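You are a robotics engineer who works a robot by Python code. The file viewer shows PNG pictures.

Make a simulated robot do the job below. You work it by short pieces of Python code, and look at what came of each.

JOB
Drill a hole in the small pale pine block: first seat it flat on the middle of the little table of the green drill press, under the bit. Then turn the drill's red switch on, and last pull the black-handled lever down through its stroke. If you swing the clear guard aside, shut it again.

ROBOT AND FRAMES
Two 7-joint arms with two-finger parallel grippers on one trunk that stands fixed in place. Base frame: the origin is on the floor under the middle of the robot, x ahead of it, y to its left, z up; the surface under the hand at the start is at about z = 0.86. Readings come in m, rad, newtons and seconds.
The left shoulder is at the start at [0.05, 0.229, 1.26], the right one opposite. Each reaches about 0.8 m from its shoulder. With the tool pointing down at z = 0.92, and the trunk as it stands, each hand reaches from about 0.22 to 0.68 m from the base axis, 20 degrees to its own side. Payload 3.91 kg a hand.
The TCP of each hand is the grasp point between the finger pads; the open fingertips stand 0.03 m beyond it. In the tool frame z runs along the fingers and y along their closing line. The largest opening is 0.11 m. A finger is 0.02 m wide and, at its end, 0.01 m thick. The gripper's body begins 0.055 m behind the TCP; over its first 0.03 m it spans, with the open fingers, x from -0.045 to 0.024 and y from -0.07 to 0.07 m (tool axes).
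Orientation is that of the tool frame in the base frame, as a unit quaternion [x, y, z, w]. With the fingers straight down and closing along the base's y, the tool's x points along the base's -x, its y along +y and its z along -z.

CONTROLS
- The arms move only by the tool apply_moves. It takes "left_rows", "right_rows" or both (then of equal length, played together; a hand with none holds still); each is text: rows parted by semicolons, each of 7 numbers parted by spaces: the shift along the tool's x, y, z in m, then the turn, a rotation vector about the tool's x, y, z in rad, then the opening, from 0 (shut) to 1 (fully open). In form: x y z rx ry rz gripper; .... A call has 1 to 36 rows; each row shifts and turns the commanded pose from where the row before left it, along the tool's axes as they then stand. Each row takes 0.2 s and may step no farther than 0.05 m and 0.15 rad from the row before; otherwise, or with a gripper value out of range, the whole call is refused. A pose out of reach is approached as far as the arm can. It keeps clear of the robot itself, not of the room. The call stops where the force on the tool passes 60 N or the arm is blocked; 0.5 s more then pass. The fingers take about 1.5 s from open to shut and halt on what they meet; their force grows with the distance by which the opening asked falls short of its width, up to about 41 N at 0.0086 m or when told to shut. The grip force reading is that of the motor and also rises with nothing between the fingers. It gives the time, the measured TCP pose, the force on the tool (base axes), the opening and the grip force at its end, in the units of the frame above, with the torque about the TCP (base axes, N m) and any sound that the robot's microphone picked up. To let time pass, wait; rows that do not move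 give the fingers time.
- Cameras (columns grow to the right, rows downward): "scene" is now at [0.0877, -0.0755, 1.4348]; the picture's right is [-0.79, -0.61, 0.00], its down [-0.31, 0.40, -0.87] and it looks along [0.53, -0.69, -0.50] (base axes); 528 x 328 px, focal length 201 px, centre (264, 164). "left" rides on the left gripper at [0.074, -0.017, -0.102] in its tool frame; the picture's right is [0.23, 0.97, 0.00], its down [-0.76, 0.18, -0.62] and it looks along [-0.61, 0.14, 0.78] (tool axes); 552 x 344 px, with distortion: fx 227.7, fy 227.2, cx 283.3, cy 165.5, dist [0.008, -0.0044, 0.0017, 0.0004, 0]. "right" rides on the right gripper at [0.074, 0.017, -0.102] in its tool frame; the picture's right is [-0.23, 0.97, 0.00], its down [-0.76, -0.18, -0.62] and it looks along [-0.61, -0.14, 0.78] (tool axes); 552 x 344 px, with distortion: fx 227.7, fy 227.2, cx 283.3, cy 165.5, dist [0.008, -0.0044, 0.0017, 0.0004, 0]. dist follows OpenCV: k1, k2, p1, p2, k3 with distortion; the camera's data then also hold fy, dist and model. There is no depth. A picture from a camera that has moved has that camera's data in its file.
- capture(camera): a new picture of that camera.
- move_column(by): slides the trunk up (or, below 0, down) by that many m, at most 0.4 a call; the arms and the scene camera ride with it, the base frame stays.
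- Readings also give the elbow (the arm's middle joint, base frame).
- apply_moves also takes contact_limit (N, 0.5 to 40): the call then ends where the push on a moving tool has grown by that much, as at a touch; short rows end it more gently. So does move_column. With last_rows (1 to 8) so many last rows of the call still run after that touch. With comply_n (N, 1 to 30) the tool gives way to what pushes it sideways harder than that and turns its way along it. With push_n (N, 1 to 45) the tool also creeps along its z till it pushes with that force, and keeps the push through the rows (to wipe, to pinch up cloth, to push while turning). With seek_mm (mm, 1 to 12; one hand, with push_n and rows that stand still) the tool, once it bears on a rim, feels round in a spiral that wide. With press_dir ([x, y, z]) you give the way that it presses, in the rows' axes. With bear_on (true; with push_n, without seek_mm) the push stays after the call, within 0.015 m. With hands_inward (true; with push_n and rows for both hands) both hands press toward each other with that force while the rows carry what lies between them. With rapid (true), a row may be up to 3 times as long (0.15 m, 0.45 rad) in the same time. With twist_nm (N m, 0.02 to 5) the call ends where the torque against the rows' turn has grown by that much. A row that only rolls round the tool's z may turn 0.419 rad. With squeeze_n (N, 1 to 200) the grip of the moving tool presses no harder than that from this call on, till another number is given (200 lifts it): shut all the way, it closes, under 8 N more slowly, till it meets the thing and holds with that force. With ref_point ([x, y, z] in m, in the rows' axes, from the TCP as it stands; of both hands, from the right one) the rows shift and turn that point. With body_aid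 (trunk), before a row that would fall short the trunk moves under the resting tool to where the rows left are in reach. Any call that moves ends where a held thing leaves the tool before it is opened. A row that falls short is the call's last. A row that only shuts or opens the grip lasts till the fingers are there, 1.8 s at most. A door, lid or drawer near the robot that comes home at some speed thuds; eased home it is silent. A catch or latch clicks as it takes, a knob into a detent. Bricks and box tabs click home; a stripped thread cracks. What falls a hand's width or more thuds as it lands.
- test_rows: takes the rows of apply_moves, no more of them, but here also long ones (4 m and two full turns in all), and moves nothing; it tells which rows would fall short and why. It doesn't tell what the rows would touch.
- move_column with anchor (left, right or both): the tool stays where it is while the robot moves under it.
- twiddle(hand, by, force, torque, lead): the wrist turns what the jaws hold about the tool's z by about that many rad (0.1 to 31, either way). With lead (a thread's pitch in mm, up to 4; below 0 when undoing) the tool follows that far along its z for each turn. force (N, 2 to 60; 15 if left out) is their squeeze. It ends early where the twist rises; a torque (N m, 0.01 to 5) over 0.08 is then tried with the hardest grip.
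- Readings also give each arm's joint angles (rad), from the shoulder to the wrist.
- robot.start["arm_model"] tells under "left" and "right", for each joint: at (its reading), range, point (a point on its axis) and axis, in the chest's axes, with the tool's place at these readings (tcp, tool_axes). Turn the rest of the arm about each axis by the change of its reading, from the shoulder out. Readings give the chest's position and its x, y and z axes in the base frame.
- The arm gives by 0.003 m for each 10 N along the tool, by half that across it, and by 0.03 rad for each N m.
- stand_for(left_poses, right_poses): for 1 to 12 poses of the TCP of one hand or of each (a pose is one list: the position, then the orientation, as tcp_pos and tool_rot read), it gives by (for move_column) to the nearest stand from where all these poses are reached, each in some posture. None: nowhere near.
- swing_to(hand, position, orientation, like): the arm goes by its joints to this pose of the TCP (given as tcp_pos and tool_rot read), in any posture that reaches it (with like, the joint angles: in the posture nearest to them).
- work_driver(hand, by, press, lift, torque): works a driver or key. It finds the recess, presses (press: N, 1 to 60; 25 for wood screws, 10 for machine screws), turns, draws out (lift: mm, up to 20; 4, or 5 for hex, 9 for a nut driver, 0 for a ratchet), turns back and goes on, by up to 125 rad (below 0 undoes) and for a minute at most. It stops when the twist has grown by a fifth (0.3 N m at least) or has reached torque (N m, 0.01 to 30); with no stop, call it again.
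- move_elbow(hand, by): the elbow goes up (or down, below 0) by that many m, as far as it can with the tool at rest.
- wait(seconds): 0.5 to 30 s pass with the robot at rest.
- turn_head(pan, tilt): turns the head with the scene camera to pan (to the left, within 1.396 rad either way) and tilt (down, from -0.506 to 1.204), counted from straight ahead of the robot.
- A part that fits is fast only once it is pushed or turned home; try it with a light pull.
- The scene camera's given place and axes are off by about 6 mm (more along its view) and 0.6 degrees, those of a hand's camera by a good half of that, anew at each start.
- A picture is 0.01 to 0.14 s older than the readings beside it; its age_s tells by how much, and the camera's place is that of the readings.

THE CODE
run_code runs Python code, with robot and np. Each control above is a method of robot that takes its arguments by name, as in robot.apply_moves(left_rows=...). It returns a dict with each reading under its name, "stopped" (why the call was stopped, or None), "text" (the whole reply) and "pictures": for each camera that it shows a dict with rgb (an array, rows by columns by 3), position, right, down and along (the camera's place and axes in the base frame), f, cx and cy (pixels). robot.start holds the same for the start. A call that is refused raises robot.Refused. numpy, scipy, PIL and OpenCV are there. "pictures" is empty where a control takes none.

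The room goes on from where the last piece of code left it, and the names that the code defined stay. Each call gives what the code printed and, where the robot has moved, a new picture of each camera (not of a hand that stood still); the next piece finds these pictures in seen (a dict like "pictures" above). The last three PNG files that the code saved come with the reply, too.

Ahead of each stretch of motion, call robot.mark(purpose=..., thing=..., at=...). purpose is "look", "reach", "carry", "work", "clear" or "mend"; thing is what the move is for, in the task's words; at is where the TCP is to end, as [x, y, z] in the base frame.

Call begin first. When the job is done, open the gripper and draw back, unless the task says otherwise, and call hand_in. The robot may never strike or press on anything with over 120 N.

Request:
begin()

```text
The code runs in /workdir/runs/start0.
time_s: 0.0
left_tcp_pos: [0.2876, -0.0079, 1.4766]
left_tool_rot: [0.001, 1.0, 0.001, 0.0]
left_ft_force: [0.1, -1.4, 0.5]
left_ft_torque: [0.0, -0.01, 0.03]
left_gripper_width: 0.1098
left_grip_force: 0.0
left_joint angles: [2.59, 0.12, -1.534, 1.19, -0.613, 2.011, -1.819]
left_elbow: [0.2113, 0.2455, 1.5242]
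right_tcp_pos: [0.2901, -0.299, 1.4765]
right_tool_rot: [-0.001, 1.0, 0.0, 0.0]
right_ft_force: [0.1, -0.1, 0.0]
right_ft_torque: [0.0, 0.0, -0.01]
right_gripper_width: 0.1099
right_grip_force: 0.1
right_joint angles: [0.093, 2.552, 0.511, 1.478, -0.506, 2.011, -2.74]
right_elbow: [0.0426, -0.3973, 1.5243]
trunk travel left (down, up): [-0.48, 0.023]
chest position: [-0.0001, 0.0012, 1.2592]
chest axes: [[1.0, 0.0, 0.0], [0.0, 1.0, 0.0], [0.0, 0.0, 1.0]]
head pan, tilt: [-0.913, 0.524]
at 0 s; pictures: scene, right, left
```

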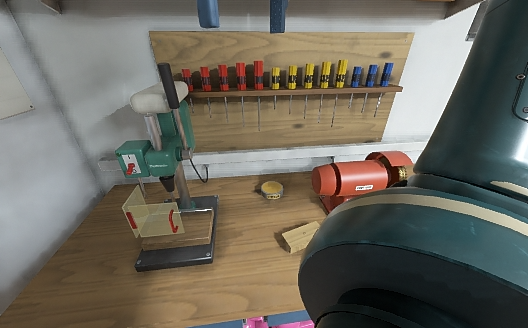

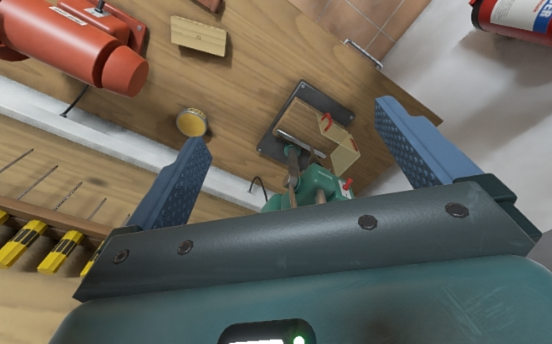

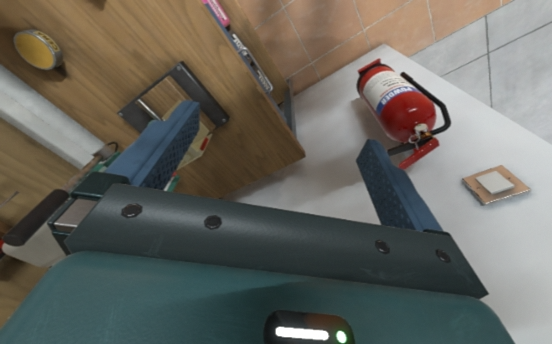

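```python
import cv2
from PIL import Image
s=robot.start
print(s.keys())
for k,v in s.items():
    if k not in('pictures','text'): print(k,v)
for c,p in s['pictures'].items():
    print(c,{k:v for k,v in p.items() if k!='rgb'})
def up(p,name,box=None,sc=3):
    im=p['rgb'] if isinstance(p,dict) else p
    if box: im=im[box[1]:box[3],box[0]:box[2]]
    Image.fromarray(im).resize((int(im.shape[1]*sc),int(im.shape[0]*sc)),Image.BICUBIC).save(name)
up(s['pictures']['scene'],'a.png',(90,50,340,290),5)
up(s['pictures']['right'],'b.png',(150,0,400,220),5)
up(s['pictures']['left'],'c.png',(0,0,320,280),4)
```

```text
dict_keys(['stopped', 'text', 'time_s', 'left_tcp_pos', 'left_tool_rot', 'left_ft_force', 'left_ft_torque', 'left_gripper_width', 'left_grip_force', 'left_joint angles', 'left_elbow', 'right_tcp_pos', 'right_tool_rot', 'right_ft_force', 'right_ft_torque', 'right_gripper_width', 'right_grip_force', 'right_joint angles', 'right_elbow', 'trunk travel left (down, up)', 'chest position', 'chest axes', 'head pan, tilt', 'pictures', 'arm_model'])
stopped None
time_s 0.0
left_tcp_pos [0.2876, -0.0079, 1.4766]
left_tool_rot [0.001, 1.0, 0.001, 0.0]
left_ft_force [0.1, -1.4, 0.5]
left_ft_torque [0.0, -0.01, 0.03]
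left_gripper_width 0.1098
left_grip_force 0.0
left_joint angles [2.59, 0.12, -1.534, 1.19, -0.613, 2.011, -1.819]
left_elbow [0.2113, 0.2455, 1.5242]
right_tcp_pos [0.2901, -0.299, 1.4765]
right_tool_rot [-0.001, 1.0, 0.0, 0.0]
right_ft_force [0.1, -0.1, 0.0]
right_ft_torque [0.0, 0.0, -0.01]
right_gripper_width 0.1099
right_grip_force 0.1
right_joint angles [0.093, 2.552, 0.511, 1.478, -0.506, 2.011, -2.74]
right_elbow [0.0426, -0.3973, 1.5243]
trunk travel left (down, up) [-0.48, 0.023]
chest position [-0.0001, 0.0012, 1.2592]
chest axes [[1.0, 0.0, 0.0], [0.0, 1.0, 0.0], [0.0, 0.0, 1.0]]
head pan, tilt [-0.913, 0.524]
arm_model {'left': {'at': [2.58955, 0.11956, -1.53397, 1.19066, -0.61244, 2.00992, -1.81881], 'range': [[-1.15192, 2.96706], [-0.40143, 2.56563], [-2.56563, 2.56563], [0.03491, 2.51327], [-2.86234, 2.86234], [-2.00713, 2.00713], [-3.00197, 3.00197]], 'point': [[0.05, 0.1646, 0.0], [0.05, 0.229, 0.0], [0.0984, 0.2401, 0.0786], [0.2121, 0.2461, 0.2645], [0.2428, 0.1715, 0.3202], [0.2882, -0.0074, 0.407], [0.2882, -0.0074, 0.352]], 'axis': [[0.0, -1.0, 0.0], [-0.8514, 0.0, 0.5245], [-0.5208, -0.1193, -0.8453], [0.8531, -0.0365, -0.5204], [-0.2223, 0.8771, -0.4259], [0.9694, 0.2455, -0.0003], [0.0002, 0.0008, 1.0]], 'slides': [False, False, False, False, False, False, False], 'tcp': [0.2882, -0.0075, 0.217], 'tool_axes': [[-1.0, 0.0, 0.0002], [0.0, 1.0, -0.0008], [-0.0002, -0.0008, -1.0]]}, 'right': {'at': [0.09163, 2.55185, 0.51138, 1.47899, -0.50527, 2.00992, -2.73964], 'range': [[-1.15192, 2.96706], [-0.40143, 2.56563], [-2.56563, 2.56563], [0.03491, 2.51327], [-2.86234, 2.86234], [-2.00713, 2.00713], [-3.00197, 3.00197]], 'point': [[0.05, -0.1646, 0.0], [0.05, -0.229, 0.0], [0.0429, -0.2807, 0.077], [0.0433, -0.3933, 0.2636], [0.1202, -0.3711, 0.3202], [0.2901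, -0.2989, 0.407], [0.2901, -0.2989, 0.352]], 'axis': [[0.0, -1.0, 0.0], [-0.9958, 0.0, -0.0916], [-0.0761, -0.5561, 0.8276], [-0.5317, 0.7248, 0.4381], [0.833, 0.354, 0.4253], [-0.3911, 0.9204, 0.0], [0.0001, 0.0, -1.0]], 'slides': [False, False, False, False, False, False, False], 'tcp': [0.2901, -0.2989, 0.217], 'tool_axes': [[-1.0, 0.0001, -0.0001], [0.0001, 1.0, 0.0], [0.0001, 0.0, -1.0]]}}
scene {'position': array([ 0.0877, -0.0755,  1.4348]), 'right': array([-0.7913, -0.6115,  0.    ]), 'down': array([-0.3061,  0.3961, -0.8657]), 'along': array([ 0.5293, -0.685 , -0.5006]), 'f': 201.2, 'cx': 264.0, 'cy': 164.0, 'age_s': 0.027}
right {'position': array([ 0.2157, -0.2805,  1.579 ]), 'right': array([2.283e-01, 9.736e-01, 3.000e-04]), 'down': array([ 0.7619, -0.1789,  0.6225]), 'along': array([ 0.6061, -0.1419, -0.7827]), 'f': 227.7, 'cx': 283.3, 'cy': 165.5, 'fy': 227.2, 'dist': array([ 0.008 , -0.0044,  0.0017,  0.0004,  0.    ]), 'model': 'radial', 'age_s': 0.031}
left {'position': array([ 0.2136, -0.024 ,  1.5778]), 'right': array([-2.269e-01,  9.740e-01,  2.000e-04]), 'down': array([0.7619, 0.1774, 0.6228]), 'along': array([ 0.6066,  0.1415, -0.7824]), 'f': 227.7, 'cx': 283.3, 'cy': 165.5, 'fy': 227.2, 'dist': array([ 0.008 , -0.0044,  0.0017,  0.0004,  0.    ]), 'model': 'radial', 'age_s': 0.052}
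at 0 s; pictures: a.png, b.png, c.png
```

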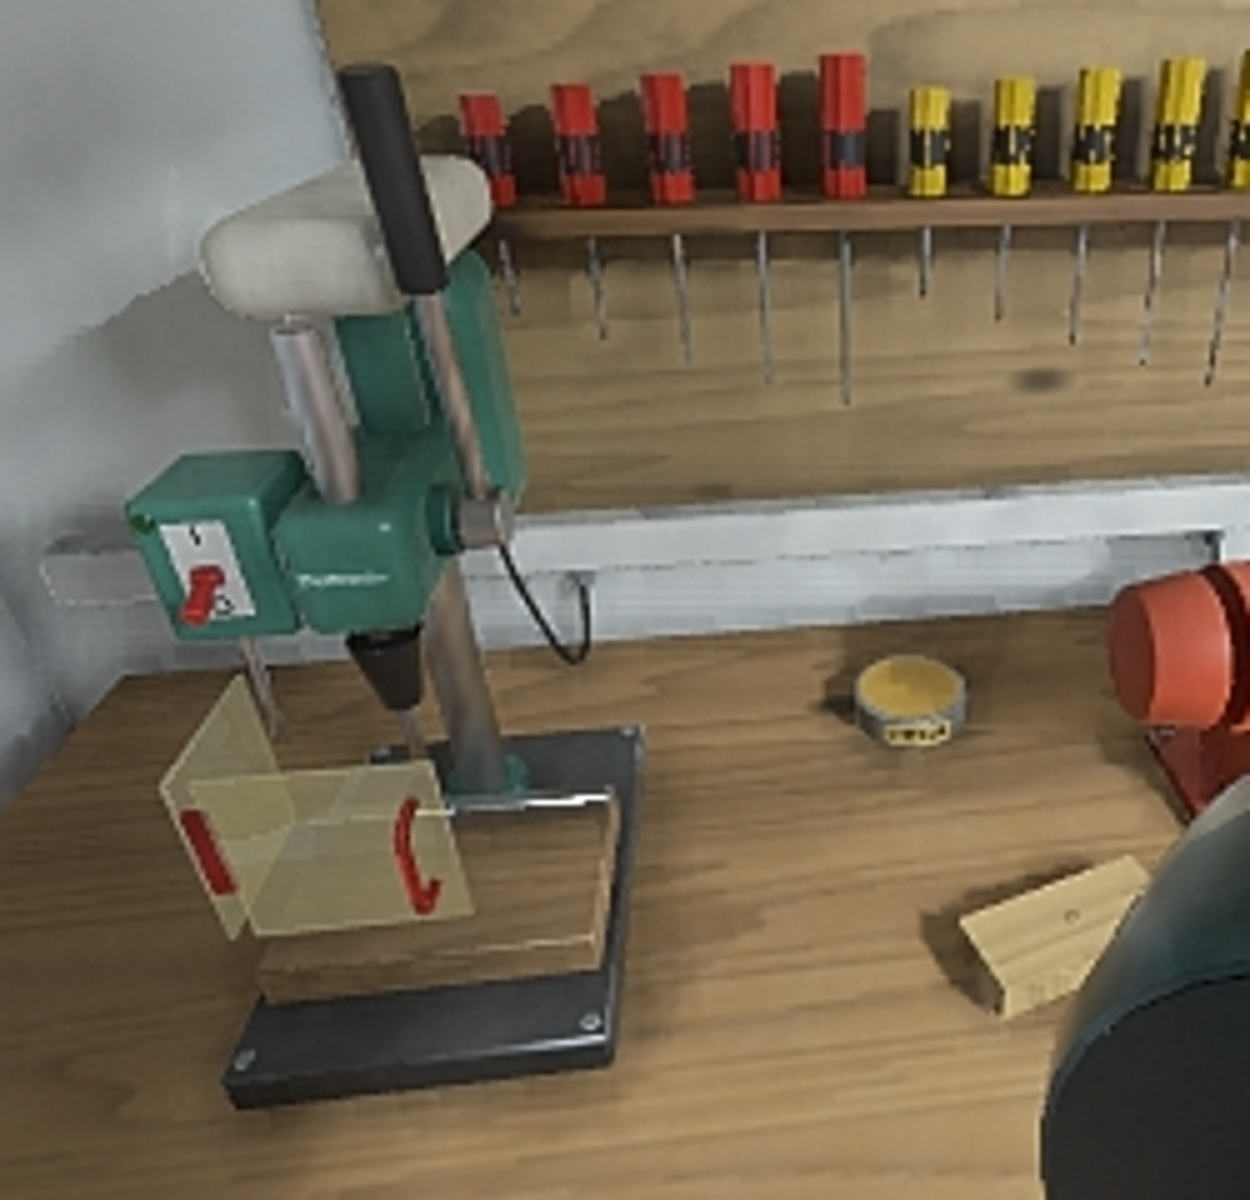

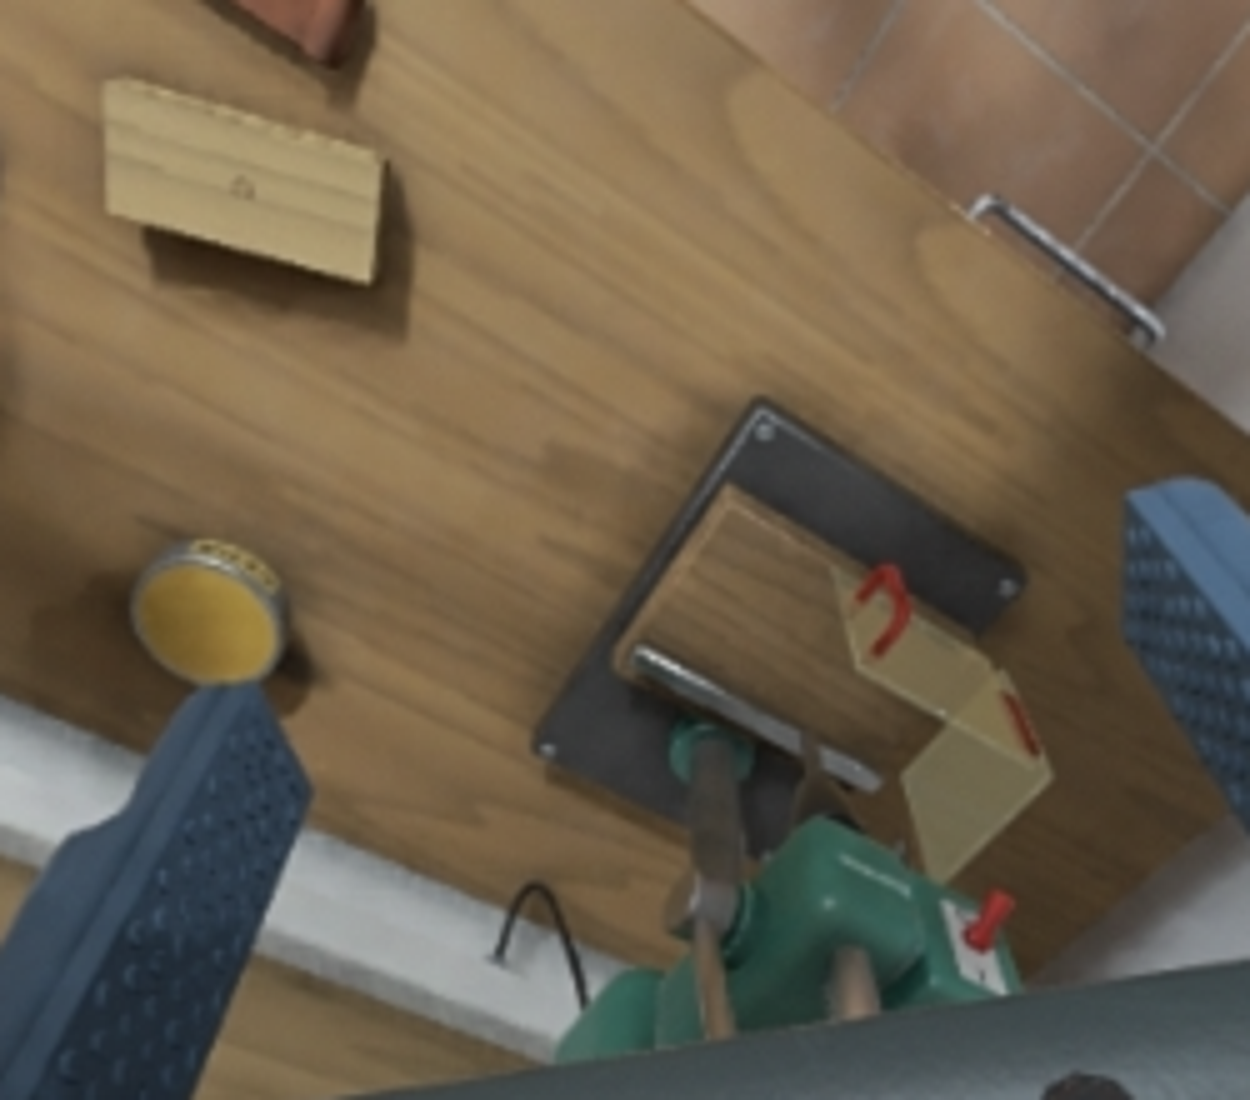

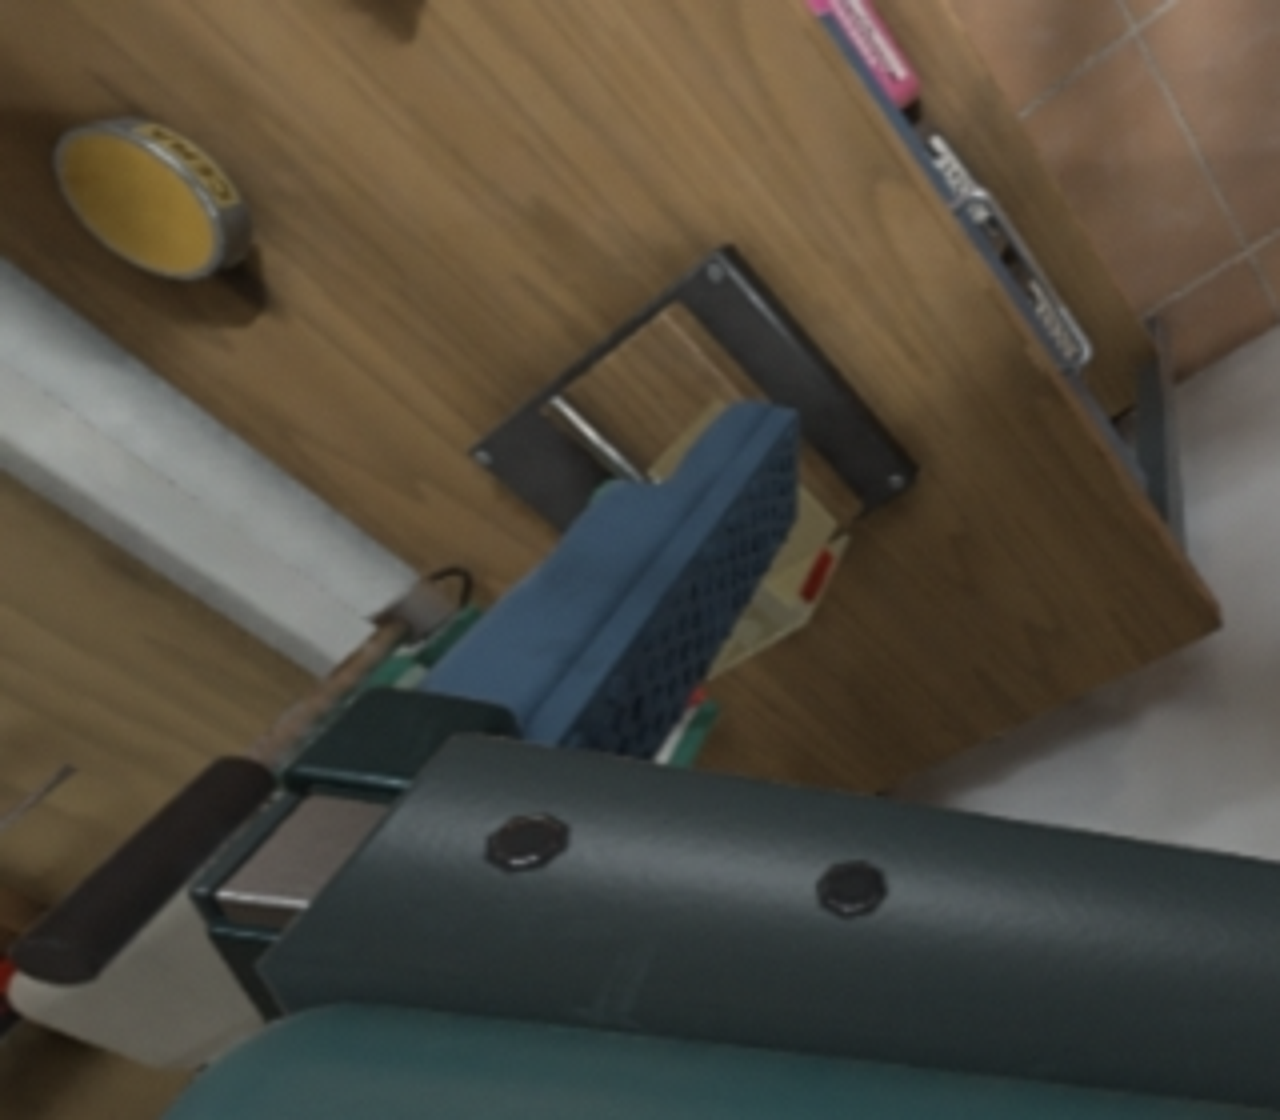

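```python
from scipy.spatial.transform import Rotation as R
np.set_printoptions(precision=4,suppress=True,linewidth=150)
def Kd(p):
    K=np.array([[p['f'],0,p['cx']],[0,p.get('fy',p['f']),p['cy']],[0,0,1.]])
    return K,np.array(p.get('dist',np.zeros(5)),float)
def Rc(p):
    M=np.stack([p['right'],p['down'],p['along']],1)
    U,_,V=np.linalg.svd(M);return U@V
def ray(p,uv):
    K,d=Kd(p)
    x=cv2.undistortPoints(np.array([[uv]],float),K,d)[0,0]
    v=Rc(p)@np.array([x[0],x[1],1]);return np.array(p['position'],float),v/np.linalg.norm(v)
def proj(p,X):
    K,d=Kd(p);X=np.atleast_2d(np.array(X,float))
    Y=(X-p['position'])@Rc(p)
    return cv2.projectPoints(Y,np.zeros(3),np.zeros(3),K,d)[0][:,0]
def onz(p,uv,z):
    o,v=ray(p,uv);return o+v*(z-o[2])/v[2]
def tri(*obs):
    A=np.zeros((3,3));b=np.zeros(3)
    for p,uv in obs:
        o,v=ray(p,uv);M=np.eye(3)-np.outer(v,v);A+=M;b+=M@o
    X=np.linalg.solve(A,b)
    return X,[np.round(proj(p,X)[0]-uv,1) for p,uv in obs]
S0,R0,L0=[s['pictures'][k] for k in('scene','right','left')]
a=lambda x,y:(S0,np.array([90+x/5,50+y/5]))
b=lambda x,y:(R0,np.array([150+x/5,y/5]))
c=lambda x,y:(L0,np.array([x/4,y/4]))
P={
'screwFR':(a(590,1021),b(765,431),c(714,273)),
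'screwFL':(a(244,1059),b(1008,587),c(895,481)),
'screwBR':(a(628,734),b(547,749),c(483,458)),
'tableFR':(a(596,938),b(728,503),c(668,312)),
'fenceR':(a(610,797),b(637,655),c(553,400)),
'tin':(a(910,684),b(207,620),c(138,203)),
'switchtip':(a(196,610),b(998,905)),
'switchbase':(a(207,578),b(980,938)),
'guardTR':(a(432,762),b(860,670)),
'guardBR':(a(473,913),b(833,567)),
'guardsideTF':(a(160,790),b(1052,775),c(805,625)),
'guardsideTB':(a(240,675),b(935,885)),
'guardsideBF':(a(235,940),b(1003,672),c(848,537)),
'guardsideBB':(a(297,822),b(902,775)),
'hub':(a(500,518),b(690,905)),
'leverTop':(a(368,72),c(55,960)),
'leverGripBot':(a(424,288),c(255,775)),
'blk1':(a(960,920),b(372,283)),
'blk2':(a(1131,856),b(107,210)),
'blk3':(a(1003,985),b(384,160)),
'blkmark':(a(1072,915),b(243,187)),
'chuckTip':(a(405,708),b(812,775)),
'handleTop':(a(411,803),b(878,652)),
'handleBot':(a(435,885),b(862,597)),
}
T={}
for k,o in P.items():
    X,e=tri(*o);T[k]=X;print(k,X,e)
```

```text
screwFR [ 0.4642 -0.2782  0.8896] [array([-1.3,  0.8]), array([-0.3,  0.2]), array([-1.2, -0.8])]
screwFL [ 0.603  -0.1391  0.8904] [array([-0.8,  0.7]), array([-0. ,  0.2]), array([-0.7, -0.3])]
screwBR [ 0.6625 -0.476   0.8832] [array([-1. ,  0.8]), array([-0. ,  0.1]), array([-1.9, -0.5])]
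tableFR [ 0.4936 -0.3077  0.9105] [array([-1.9,  1.5]), array([-0.2, -0.2]), array([-2.5, -0.5])]
fenceR [ 0.571  -0.3855  0.9308] [array([-1.9,  0.8]), array([-0.7, -0.6]), array([-2. , -0.3])]
tin [ 0.5014 -0.6608  0.8983] [array([-1.1,  1.2]), array([0.4, 0.3]), array([-4.3, -1.5])]
switchtip [ 0.624  -0.208   1.1612] [array([-0.2, -0.1]), array([-0.2, -0.1])]
switchbase [ 0.6341 -0.22    1.1711] [array([-0.4, -0.1]), array([-0.4, -0.3])]
guardTR [ 0.5202 -0.2549  1.0843] [array([-1.1, -0.3]), array([-0.9, -0.7])]
guardBR [ 0.5194 -0.2545  0.9708] [array([-0.7, -0.1]), array([-0.5, -0.4])]
guardsideTF [ 0.619  -0.1598  1.0763] [array([-1.1,  0.4]), array([-0.2,  0.6]), array([-0.5, -0.8])]
guardsideTB [ 0.6736 -0.2292  1.0863] [array([-0.1, -0. ]), array([-0.1, -0. ])]
guardsideBF [ 0.6213 -0.1606  0.9592] [array([-1.7,  0.6]), array([-0.5, -0.2]), array([-0.9, -0.3])]
guardsideBB [ 0.6825 -0.2304  0.964 ] [array([-0.6, -0.1]), array([-0.4, -0.3])]
hub [ 0.5813 -0.3565  1.1677] [array([-0.9, -0.3]), array([-0.9, -0.7])]
leverTop [ 0.5597 -0.3232  1.4006] [array([-1.9,  1.5]), array([-5.9,  0.6])]
leverGripBot [ 0.5729 -0.3332  1.3028] [array([-2. ,  1.5]), array([-4.9,  0. ])]
blk1 [ 0.3266 -0.4763  0.8983] [array([-1.2, -0.1]), array([-1.1, -1.1])]
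blk2 [ 0.2611 -0.6     0.8972] [array([-0.9, -0. ]), array([-1.1, -1. ])]
blk3 [ 0.2729 -0.4442  0.9082] [array([-0.8, -0.1]), array([-0.7, -0.7])]
blkmark [ 0.2675 -0.5225  0.9024] [array([-0.9, -0.1]), array([-1., -1.])]
chuckTip [ 0.599  -0.2854  1.0623] [array([0.5, 0.1]), array([0.4, 0.3])]
handleTop [ 0.5273 -0.2425  1.0604] [array([-0.7, -0.1]), array([-0.6, -0.4])]
handleBot [ 0.5275 -0.2423  0.9988] [array([-0.6, -0.1]), array([-0.4, -0.3])]
at 0 s; pictures: none, as the robot has not moved
```

```python
def avg(cam,n=6):
    ims=[]
    for i in range(n):
        r=robot.capture(camera=cam);p=r['pictures'][cam];ims.append(p['rgb'].astype(float))
    p=dict(p);p['rgb']=np.clip(np.mean(ims,0)+.5,0,255).astype(np.uint8);return p
S0=avg('scene');R0=avg('right');L0=avg('left')
up(S0,'a.png',(250,120,450,280),6)
up(R0,'b.png',(0,0,250,150),5)
up(S0,'c.png',(110,130,230,280),9)
print(robot.capture(camera='scene')['text'])
```

```text
taken
at 0 s; pictures: a.png, b.png, c.png
```

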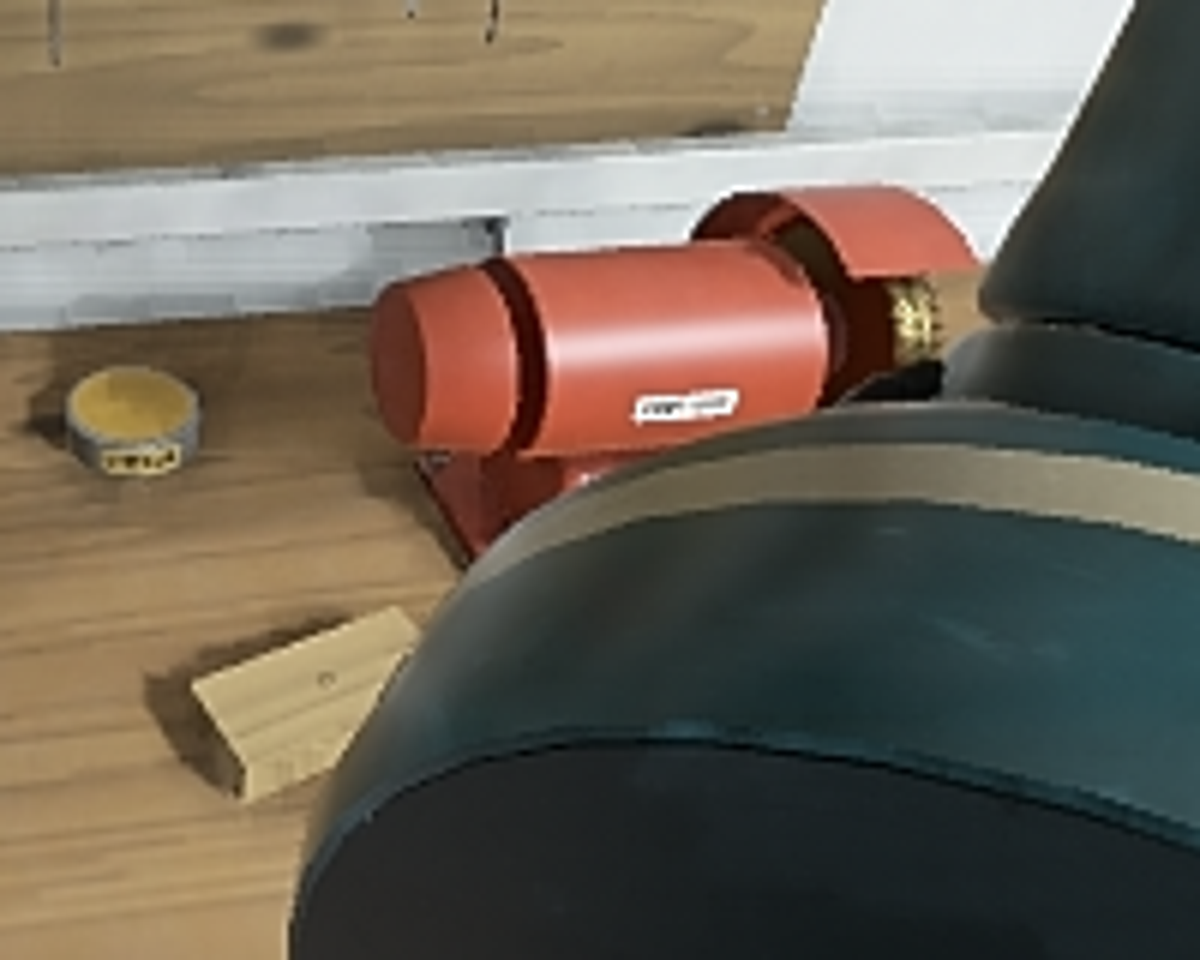

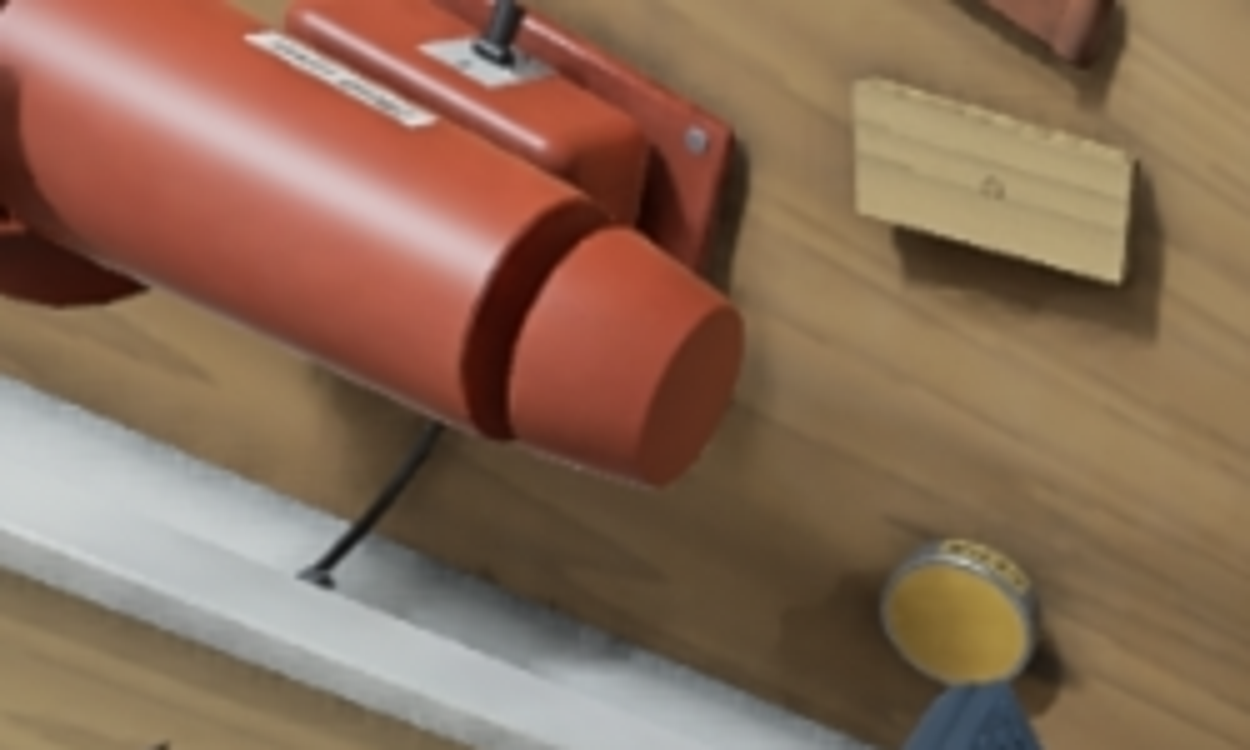

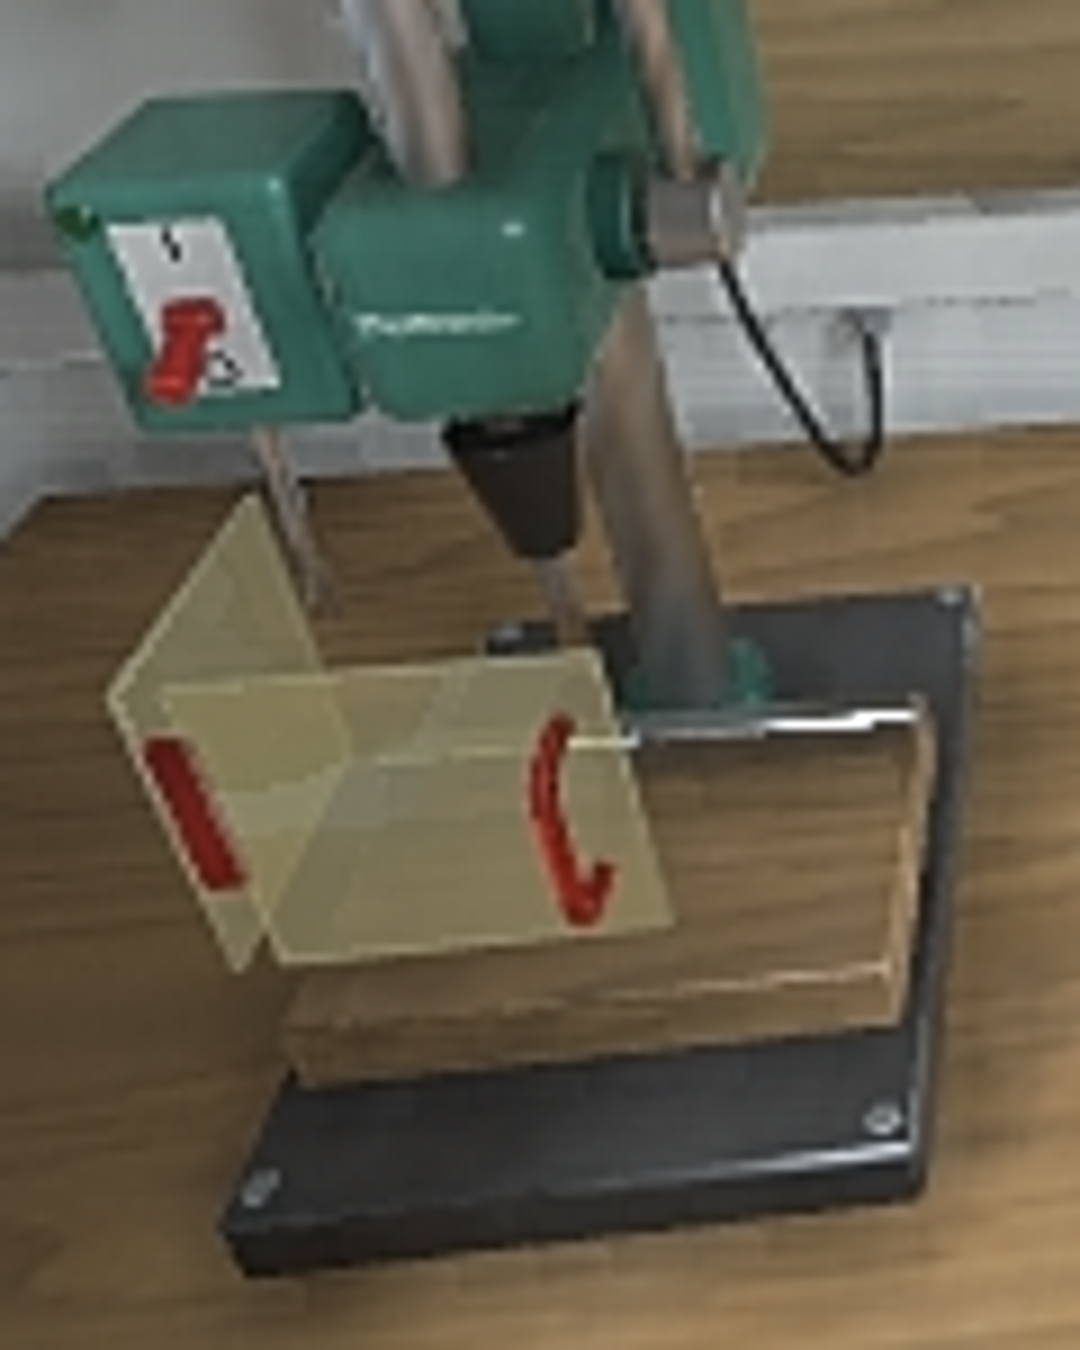

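```python
a2=lambda x,y:(S0,np.array([250+x/6,120+y/6]))
b2=lambda x,y:(R0,np.array([x/5,y/5]))
a3=lambda x,y:(S0,np.array([110+x/9,130+y/9]))
P2={'grEnd':(a2(398,363),b2(692,397)),'labL':(a2(636,410),b2(428,122)),'labR':(a2(737,402),b2(260,36)),
'tableFL':(a3(285,1025),),}
for k,o in P2.items():
    if len(o)>1:
        X,e=tri(*o);T[k]=X;print(k,X,e)
T['tableFL']=onz(*a3(285,1025),0.915)
T['grScrew']=onz(*b2(697,140),0.875)
T['grSwitch']=onz(*b2(495,50),0.93)
T['brownCorner']=onz(*b2(1075,60),0.88)
T['brown2']=onz(*b2(965,0),0.88)
for i,q in enumerate([(853,88),(857,210),(1122,283),(1133,162)]): T['bk%d'%i]=onz(*b2(*q),0.9)
T['edge1']=onz(*b(690,0),0.86);T['edge2']=onz(*b(1250,435),0.86)
T['corner']=onz(*c(1220,625),0.86)
T['column']=onz(*b(712,750),0.895)
T['fenceL']=onz(*b(878,783),0.93)
O=np.array([0.599,-0.285,0]);ang=np.radians(225)
U=np.array([np.cos(ang),np.sin(ang),0]);Z=np.array([0,0,1.]);V=np.cross(Z,U)
def topf(X): d=np.array(X)-O;return np.array([d@U,d@V,d[2]])
def frompf(u,v,z): return O+u*U+v*V+z*Z
for k,X in T.items(): print(k,X,topf(X))
```

```text
grEnd [ 0.3071 -0.6625  1.0199] [array([-1., -0.]), array([-1.4, -1. ])]
labL [ 0.1804 -0.7009  1.0199] [array([-1.2,  0.1]), array([-2.1, -1.6])]
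labR [ 0.1378 -0.7472  1.0175] [array([-1.5,  0.1]), array([-2.8, -2.1])]
screwFR [ 0.4642 -0.2782  0.8896] [ 0.0905 -0.1002  0.8896]
screwFL [ 0.603  -0.1391  0.8904] [-0.106  -0.1004  0.8904]
screwBR [ 0.6625 -0.476   0.8832] [0.0902 0.1799 0.8832]
tableFR [ 0.4936 -0.3077  0.9105] [ 0.0906 -0.0585  0.9105]
fenceR [ 0.571  -0.3855  0.9308] [0.0909 0.0512 0.9308]
tin [ 0.5014 -0.6608  0.8983] [0.3347 0.1967 0.8983]
switchtip [ 0.624  -0.208   1.1612] [-0.0721 -0.0368  1.1612]
switchbase [ 0.6341 -0.22    1.1711] [-0.0708 -0.0211  1.1711]
guardTR [ 0.5202 -0.2549  1.0843] [ 0.0345 -0.077   1.0843]
guardBR [ 0.5194 -0.2545  0.9708] [ 0.0347 -0.0778  0.9708]
guardsideTF [ 0.619  -0.1598  1.0763] [-0.1027 -0.0743  1.0763]
guardsideTB [ 0.6736 -0.2292  1.0863] [-0.0922  0.0133  1.0863]
guardsideBF [ 0.6213 -0.1606  0.9592] [-0.1037 -0.0723  0.9592]
guardsideBB [ 0.6825 -0.2304  0.964 ] [-0.0976  0.0205  0.964 ]
hub [ 0.5813 -0.3565  1.1677] [0.0631 0.038  1.1677]
leverTop [ 0.5597 -0.3232  1.4006] [ 0.0548 -0.0008  1.4006]
leverGripBot [ 0.5729 -0.3332  1.3028] [0.0525 0.0156 1.3028]
blk1 [ 0.3266 -0.4763  0.8983] [ 0.3279 -0.0573  0.8983]
blk2 [ 0.2611 -0.6     0.8972] [ 0.4617 -0.0162  0.8972]
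blk3 [ 0.2729 -0.4442  0.9082] [ 0.3432 -0.118   0.9082]
blkmark [ 0.2675 -0.5225  0.9024] [ 0.4023 -0.0665  0.9024]
chuckTip [ 0.599  -0.2854  1.0623] [0.0003 0.0003 1.0623]
handleTop [ 0.5273 -0.2425  1.0604] [ 0.0206 -0.0808  1.0604]
handleBot [ 0.5275 -0.2423  0.9988] [ 0.0203 -0.0808  0.9988]
grEnd [ 0.3071 -0.6625  1.0199] [0.4734 0.0605 1.0199]
labL [ 0.1804 -0.7009  1.0199] [ 0.5901 -0.0019  1.0199]
labR [ 0.1378 -0.7472  1.0175] [0.6529 0.0007 1.0175]
tableFL [ 0.6349 -0.1715  0.915 ] [-0.1057 -0.0548  0.915 ]
grScrew [ 0.2158 -0.6741  0.875 ] [0.546  0.0042 0.875 ]
grSwitch [ 0.1613 -0.7135  0.93  ] [ 0.6125 -0.0065  0.93  ]
brownCorner [ 0.2287 -0.4623  0.88  ] [ 0.3872 -0.1365  0.88  ]
brown2 [ 0.1931 -0.5052  0.88  ] [ 0.4428 -0.1313  0.88  ]
bk0 [ 0.2138 -0.5702  0.9   ] [ 0.4741 -0.0707  0.9   ]
bk1 [ 0.2638 -0.5971  0.9   ] [ 0.4577 -0.0164  0.9   ]
bk2 [ 0.3297 -0.4739  0.9   ] [ 0.324  -0.0569  0.9   ]
bk3 [ 0.2763 -0.4459  0.9   ] [ 0.3419 -0.1144  0.9   ]
edge1 [ 0.2479 -0.2756  0.86  ] [ 0.2416 -0.2549  0.86  ]
edge2 [0.5469 0.0207 0.86  ] [-0.1794 -0.253   0.86  ]
corner [0.7059 0.1778 0.86  ] [-0.4028 -0.2517  0.86  ]
column [ 0.6826 -0.3557  0.895 ] [-0.0091  0.1091  0.895 ]
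fenceL [ 0.7132 -0.2436  0.93  ] [-0.11    0.0514  0.93  ]
at 0 s; pictures: none, as the robot has not moved
```

```python
from scipy.optimize import least_squares
AM=s['arm_model'];chest=np.array(s['chest position'])
def fk(h,q,ch=None):
    m=AM[h];ch=chest if ch is None else ch
    Rm=np.eye(3);t=np.zeros(3);pts=[]
    for i in range(7):
        p=np.array(m['point'][i]);ax=np.array(m['axis'][i]);ax=ax/np.linalg.norm(ax)
        pts.append(Rm@p+t+ch)
        Ri=R.from_rotvec(ax*(q[i]-m['at'][i])).as_matrix()
        t=t+Rm@(p-Ri@p);Rm=Rm@Ri
    return Rm@np.array(m['tcp'])+t+ch,Rm@np.array(m['tool_axes']).T,np.array(pts)
def ik(h,p,Rt,q0,w=0.02,elbow=None,ch=None):
    rg=np.array(AM[h]['range']);q0=np.clip(q0,rg[:,0]+1e-3,rg[:,1]-1e-3)
    def f(q):
        x,Rm,pts=fk(h,q,ch)
        r=[(x-p)*10,R.from_matrix(Rm@Rt.T).as_rotvec()*2,w*(q-q0)]
        if elbow is not None:r.append(0.3*(pts[3]-elbow))
        return np.concatenate(r)
    r=least_squares(f,q0,bounds=(rg[:,0],rg[:,1]));return r.x,np.linalg.norm(r.fun[:6])
def tilt(yawdeg,th):
    d=np.array([np.cos(np.radians(yawdeg)),np.sin(np.radians(yawdeg)),0]);t=np.radians(th)
    z=d*np.sin(t)-Z*np.cos(t);x=d*np.cos(t)+Z*np.sin(t);return np.stack([x,np.cross(z,x),z],1)
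rng=np.random.default_rng(0)
def sols(h,p,Rt,n=25):
    rg=np.array(AM[h]['range']);out=[]
    for i in range(n):
        q,e=ik(h,p,Rt,rng.uniform(rg[:,0],rg[:,1]),w=0.002)
        if e<0.01: out.append(q)
    out.sort(key=lambda q:fk(h,q)[2][3][2])
    for q in out: print(np.round(q,2),'elbow',np.round(fk(h,q)[2][3],2),'margin %.2f'%np.min(np.minimum(q-rg[:,0],rg[:,1]-q)))
print('pick');sols('right',frompf(.348,-.081,.89),tilt(242,45))
print('place');sols('right',frompf(.047,0,.945),tilt(45,45))
# thickness estimates
top=onz(*a2(245,765),0.9)
for z in(0.86,0.87,0.88): print(z,(proj(S0,[top[0],top[1],z])[0]-[250,120])*6)
top=onz(*a3(880,722),0.93)
for z in(0.92,0.915,0.91): print(z,(proj(S0,[top[0],top[1],z])[0]-[110,130])*9)
```

```text
pick
[0.01 0.19 0.25 1.81 2.5  1.98 1.56] elbow [ 0.07 -0.29  0.96] margin 0.03
[ 0.32 -0.34  0.81  1.81  1.94  1.46  1.17] elbow [ 0.16 -0.14  0.98] margin 0.06
[ 0.25  1.07 -0.71  1.81 -2.56  2.01  2.57] elbow [ 0.1  -0.49  1.11] margin 0.00
[ 0.25  1.07 -0.71  1.81  0.58 -2.01 -0.57] elbow [ 0.11 -0.49  1.11] margin 0.00
[ 0.25  1.07 -0.71  1.81  0.58 -2.01 -0.57] elbow [ 0.11 -0.49  1.11] margin 0.00
[ 0.72  1.19 -1.33  1.81  0.83 -1.85 -0.37] elbow [ 0.14 -0.51  1.16] margin 0.16
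[ 0.85  1.2  -1.49  1.81  0.88 -1.81 -0.34] elbow [ 0.15 -0.51  1.17] margin 0.19
[ 1.45 -0.4   2.24  1.81 -2.31 -0.39 -1.74] elbow [ 0.34 -0.12  1.21] margin 0.00
[ 1.45 -0.4   2.24  1.81 -2.31 -0.39 -1.74] elbow [ 0.34 -0.12  1.21] margin 0.00
[ 1.52 -0.35  2.33  1.81 -2.54 -0.34 -1.55] elbow [ 0.35 -0.14  1.23] margin 0.06
[ 1.58 -0.28  2.43  1.81 -2.86 -0.3  -1.29] elbow [ 0.35 -0.15  1.25] margin 0.00
[ 1.65  1.03 -2.53  1.81 -1.95  1.48  3.  ] elbow [ 0.22 -0.49  1.26] margin 0.00
[ 1.67 -0.18  2.55  1.81  2.86 -0.3  -0.82] elbow [ 0.36 -0.18  1.27] margin 0.00
[ 1.67 -0.17  2.57  1.81  2.81 -0.3  -0.77] elbow [ 0.36 -0.19  1.27] margin 0.00
[ 1.67 -0.17  2.57  1.81 -0.33  0.3   2.37] elbow [ 0.36 -0.19  1.27] margin 0.00
[ 1.67 -0.17  2.57  1.81 -0.33  0.3   2.37] elbow [ 0.36 -0.19  1.27] margin 0.00
place
[ 0.54  0.07  0.53  1.39 -2.6   1.65 -1.2 ] elbow [ 0.22 -0.26  1.  ] margin 0.26
[ 0.43  0.37  0.16  1.39 -2.22  1.43 -0.95] elbow [ 0.19 -0.34  1.01] margin 0.58
[ 0.59 -0.01  0.65  1.39  0.42 -1.7   1.86] elbow [ 0.24 -0.24  1.01] margin 0.31
[ 0.42  0.46  0.06  1.39  1.02 -1.36  2.24] elbow [ 0.18 -0.37  1.01] margin 0.65
[ 0.42  0.54 -0.05  1.39  1.11 -1.28  2.29] elbow [ 0.18 -0.39  1.02] margin 0.72
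[ 0.71  0.98 -0.87  1.39  1.66 -0.79  2.39] elbow [ 0.18 -0.48  1.13] margin 0.61
[ 0.87  1.03 -1.13  1.39 -1.34  0.68 -0.77] elbow [ 0.19 -0.49  1.15] margin 1.12
[ 1.06  1.06 -1.42  1.39  1.96 -0.59  2.31] elbow [ 0.2  -0.49  1.18] margin 0.69
[ 1.08  1.07 -1.44  1.39  1.98 -0.58  2.31] elbow [ 0.2  -0.49  1.18] margin 0.69
[ 1.13  1.07 -1.51  1.39  2.02 -0.56  2.29] elbow [ 0.2  -0.49  1.19] margin 0.71
[ 1.14  1.07 -1.52  1.39 -1.12  0.55 -0.85] elbow [ 0.2  -0.49  1.19] margin 1.04
[ 1.14  1.07 -1.53  1.39  2.03 -0.55  2.29] elbow [ 0.2  -0.49  1.19] margin 0.72
[ 1.22  1.07 -1.65  1.39 -1.03  0.52 -0.89] elbow [ 0.21 -0.49  1.2 ] margin 0.92
[ 1.71  0.93 -2.44  1.39 -0.08  0.34 -1.53] elbow [ 0.25 -0.47  1.27] margin 0.13
[ 1.77  0.88 -2.57  1.39  0.18  0.35 -1.72] elbow [ 0.26 -0.46  1.28] margin 0.00
[ 1.77  0.04  2.57  1.39  1.85  1.12 -2.4 ] elbow [ 0.36 -0.25  1.31] margin 0.00
0.86 [239.9775 814.4873]
0.87 [241.2035 802.4072]
0.88 [242.449  790.1356]
0.92 [883.4854 740.7057]
0.915 [885.2101 749.9623]
0.91 [886.9231 759.1555]
at 0 s; pictures: none, as the robot has not moved
```

```python
from scipy.spatial.transform import Slerp
last=s
def pose(h): return np.array(last[h+'_tcp_pos']),R.from_quat(last[h+'_tool_rot']).as_matrix()
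def mkrows(p0,R0_,wps,ds=0.04,da=0.13):
    # wps: list of (p,R,grip[,ds])
    rows=[];p,Rm=p0,R0_;g0=None
    for w in wps:
        p1,R1,g=w[:3];d=w[3] if len(w)>3 else ds
        rv=R.from_matrix(Rm.T@R1).as_rotvec()
        n=max(1,int(np.ceil(max(np.linalg.norm(p1-p)/d,np.linalg.norm(rv)/da)-1e-6)))
        pa,Ra=p,Rm
        for i in range(1,n+1):
            pn=pa+(p1-pa)*i/n;Rn=Ra@R.from_rotvec(rv*i/n).as_matrix()
            rows.append(np.r_[Rm.T@(pn-p),R.from_matrix(Rm.T@Rn).as_rotvec(),g]);p,Rm=pn,Rn
    return rows
txt=lambda rows:'; '.join(' '.join('%.5f'%x for x in r) for r in rows)
Rp=tilt(242,45);pg=frompf(.348,-.081,.89)
pre=pg-0.06*Rp[:,2]+Z*0.07
print(pre)
rows=mkrows(*pose('right'),[(pre,Rp,0.8)])
print(len(rows),robot.test_rows(right_rows=txt(rows))['text'])
q0=np.array(s['right_joint angles'])
# continuous IK
q=q0.copy();p,Rm=pose('right')
for r in rows:
    p=p+Rm@r[:3];Rm=Rm@R.from_rotvec(r[3:6]).as_matrix();q,e=ik('right',p,Rm,q,w=0.05);print(np.round(q,2),round(e,3),fk('right',q)[2][3])
for like in([0.85,1.2,-1.49,1.81,0.88,-1.81,-0.34],[0.85,1.2,-1.49,1.81,-2.26,1.81,2.8]):
    q1,e=ik('right',pre,Rp,np.array(like));print('goal',q1,e)
    for t in np.linspace(0,1,8):
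        x,Rm,pts=fk('right',q0+(q1-q0)*t);print(x,topf(x),Rm[:,2],pts[3])
```

```text
[ 0.3156 -0.4363  1.0024]
13 right hand would fall short: row 9, 10, 11, 12, 13 (row 9: joint 6, 7 at its end (1 is at the shoulder); short by 0.039 m and 0.105 rad; another posture of the arm reaches the last pose; with body_aid the robot looks for a place from which the rows are in reach)
[ 0.08  2.49  0.49  1.6  -0.56  1.98 -2.8 ] 0.0 [ 0.0464 -0.4084  1.5119]
[ 0.07  2.43  0.47  1.7  -0.62  1.95 -2.85] 0.0 [ 0.0517 -0.4227  1.5012]
[ 0.04  2.38  0.45  1.8  -0.69  1.92 -2.9 ] 0.0 [ 0.0589 -0.4351  1.4905]
[ 0.    2.34  0.42  1.88 -0.77  1.88 -2.96] 0.0 [ 0.0678 -0.4456  1.48  ]
[-0.05  2.29  0.4   1.96 -0.86  1.86 -3.  ] 0.0 [ 0.0794 -0.4559  1.468 ]
[-0.17  2.18  0.46  2.02 -0.98  1.89 -3.  ] 0.001 [ 0.0989 -0.4763  1.4391]
[-0.35  2.06  0.59  2.06 -1.13  1.95 -3.  ] 0.002 [ 0.1194 -0.4958  1.4002]
[-0.59  1.97  0.76  2.1  -1.27  2.01 -3.  ] 0.048 [ 0.1365 -0.5079  1.3621]
[-0.79  1.95  0.84  2.14 -1.4   2.01 -3.  ] 0.143 [ 0.1503 -0.5104  1.3404]
[-0.99  1.95  0.91  2.15 -1.53  2.01 -3.  ] 0.243 [ 0.1649 -0.51    1.3198]
[-0.86  2.11  0.55  2.16 -1.58  1.78 -3.  ] 0.331 [ 0.1888 -0.4884  1.3556]
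[-0.82  2.41  0.21  2.15 -1.58  1.41 -3.  ] 0.361 [ 0.2347 -0.431   1.4044]
[-0.93  2.57  0.1   2.11 -1.62  1.23 -3.  ] 0.355 [ 0.2716 -0.395   1.3986]
goal [ 1.4274  1.2208 -1.8199  2.0047  1.1569 -2.0071 -0.2689] 0.0005961904705468459
[ 0.2897 -0.298   1.4767] [ 0.228  -0.2095  1.4767] [ 0.0012 -0.0006 -1.    ] [ 0.0428 -0.3921  1.5228]
[ 0.3541 -0.3274  1.4712] [ 0.2031 -0.1432  1.4712] [ 0.422   0.5049 -0.753 ] [ 0.0064 -0.4433  1.4787]
[ 0.4175 -0.4016  1.4841] [ 0.2108 -0.0459  1.4841] [ 0.7782  0.5903 -0.2144] [-0.0114 -0.4853  1.4219]
[ 0.4697 -0.5119  1.4385] [0.2519 0.0691 1.4385] [0.9687 0.2196 0.1161] [-0.0073 -0.5158  1.3607]
[ 0.5035 -0.5826  1.2996] [0.278  0.143  1.2996] [ 0.9719 -0.2256 -0.0665] [ 0.0184 -0.5335  1.3046]
[ 0.4929 -0.5596  1.124 ] [0.2692 0.1191 1.124 ] [ 0.7252 -0.4095 -0.5535] [ 0.0616 -0.5383  1.2617]
[ 0.4173 -0.4838  1.0068] [0.2691 0.0121 1.0068] [ 0.2063 -0.4434 -0.8723] [ 0.1156 -0.5307  1.2381]
[ 0.3156 -0.4364  1.0024] [ 0.3074 -0.0934  1.0024] [-0.3318 -0.6242 -0.7073] [ 0.1724 -0.5124  1.2365]
goal [ 1.4261  1.2209 -1.8187  2.0046 -1.9851  2.0071  2.8725] 0.000595174687861607
[ 0.2897 -0.298   1.4767] [ 0.228  -0.2095  1.4767] [ 0.0012 -0.0006 -1.    ] [ 0.0428 -0.3921  1.5228]
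[ 0.2697 -0.4202  1.4244] [ 0.3285 -0.1373  1.4244] [-0.0229  0.0161 -0.9996] [ 0.0064 -0.4433  1.4788]
[ 0.2462 -0.502   1.3367] [ 0.4029 -0.096   1.3367] [-0.1234  0.0609 -0.9905] [-0.0114 -0.4853  1.4219]
[ 0.2351 -0.5365  1.2342] [ 0.4351 -0.0794  1.2342] [-0.2664  0.0898 -0.9597] [-0.0072 -0.5158  1.3608]
[ 0.2405 -0.5314  1.1394] [ 0.4277 -0.0792  1.1394] [-0.4125  0.0438 -0.9099] [ 0.0184 -0.5335  1.3046]
[ 0.2588 -0.5029  1.0668] [ 0.3946 -0.0865  1.0668] [-0.5069 -0.1111 -0.8548] [ 0.0616 -0.5383  1.2617]
[ 0.2849 -0.4673  1.0214] [ 0.351  -0.0932  1.0214] [-0.4904 -0.3563 -0.7954] [ 0.1156 -0.5307  1.2381]
[ 0.3156 -0.4364  1.0024] [ 0.3074 -0.0934  1.0024] [-0.3318 -0.6242 -0.7073] [ 0.1723 -0.5124  1.2363]
at 0 s; pictures: scene
```

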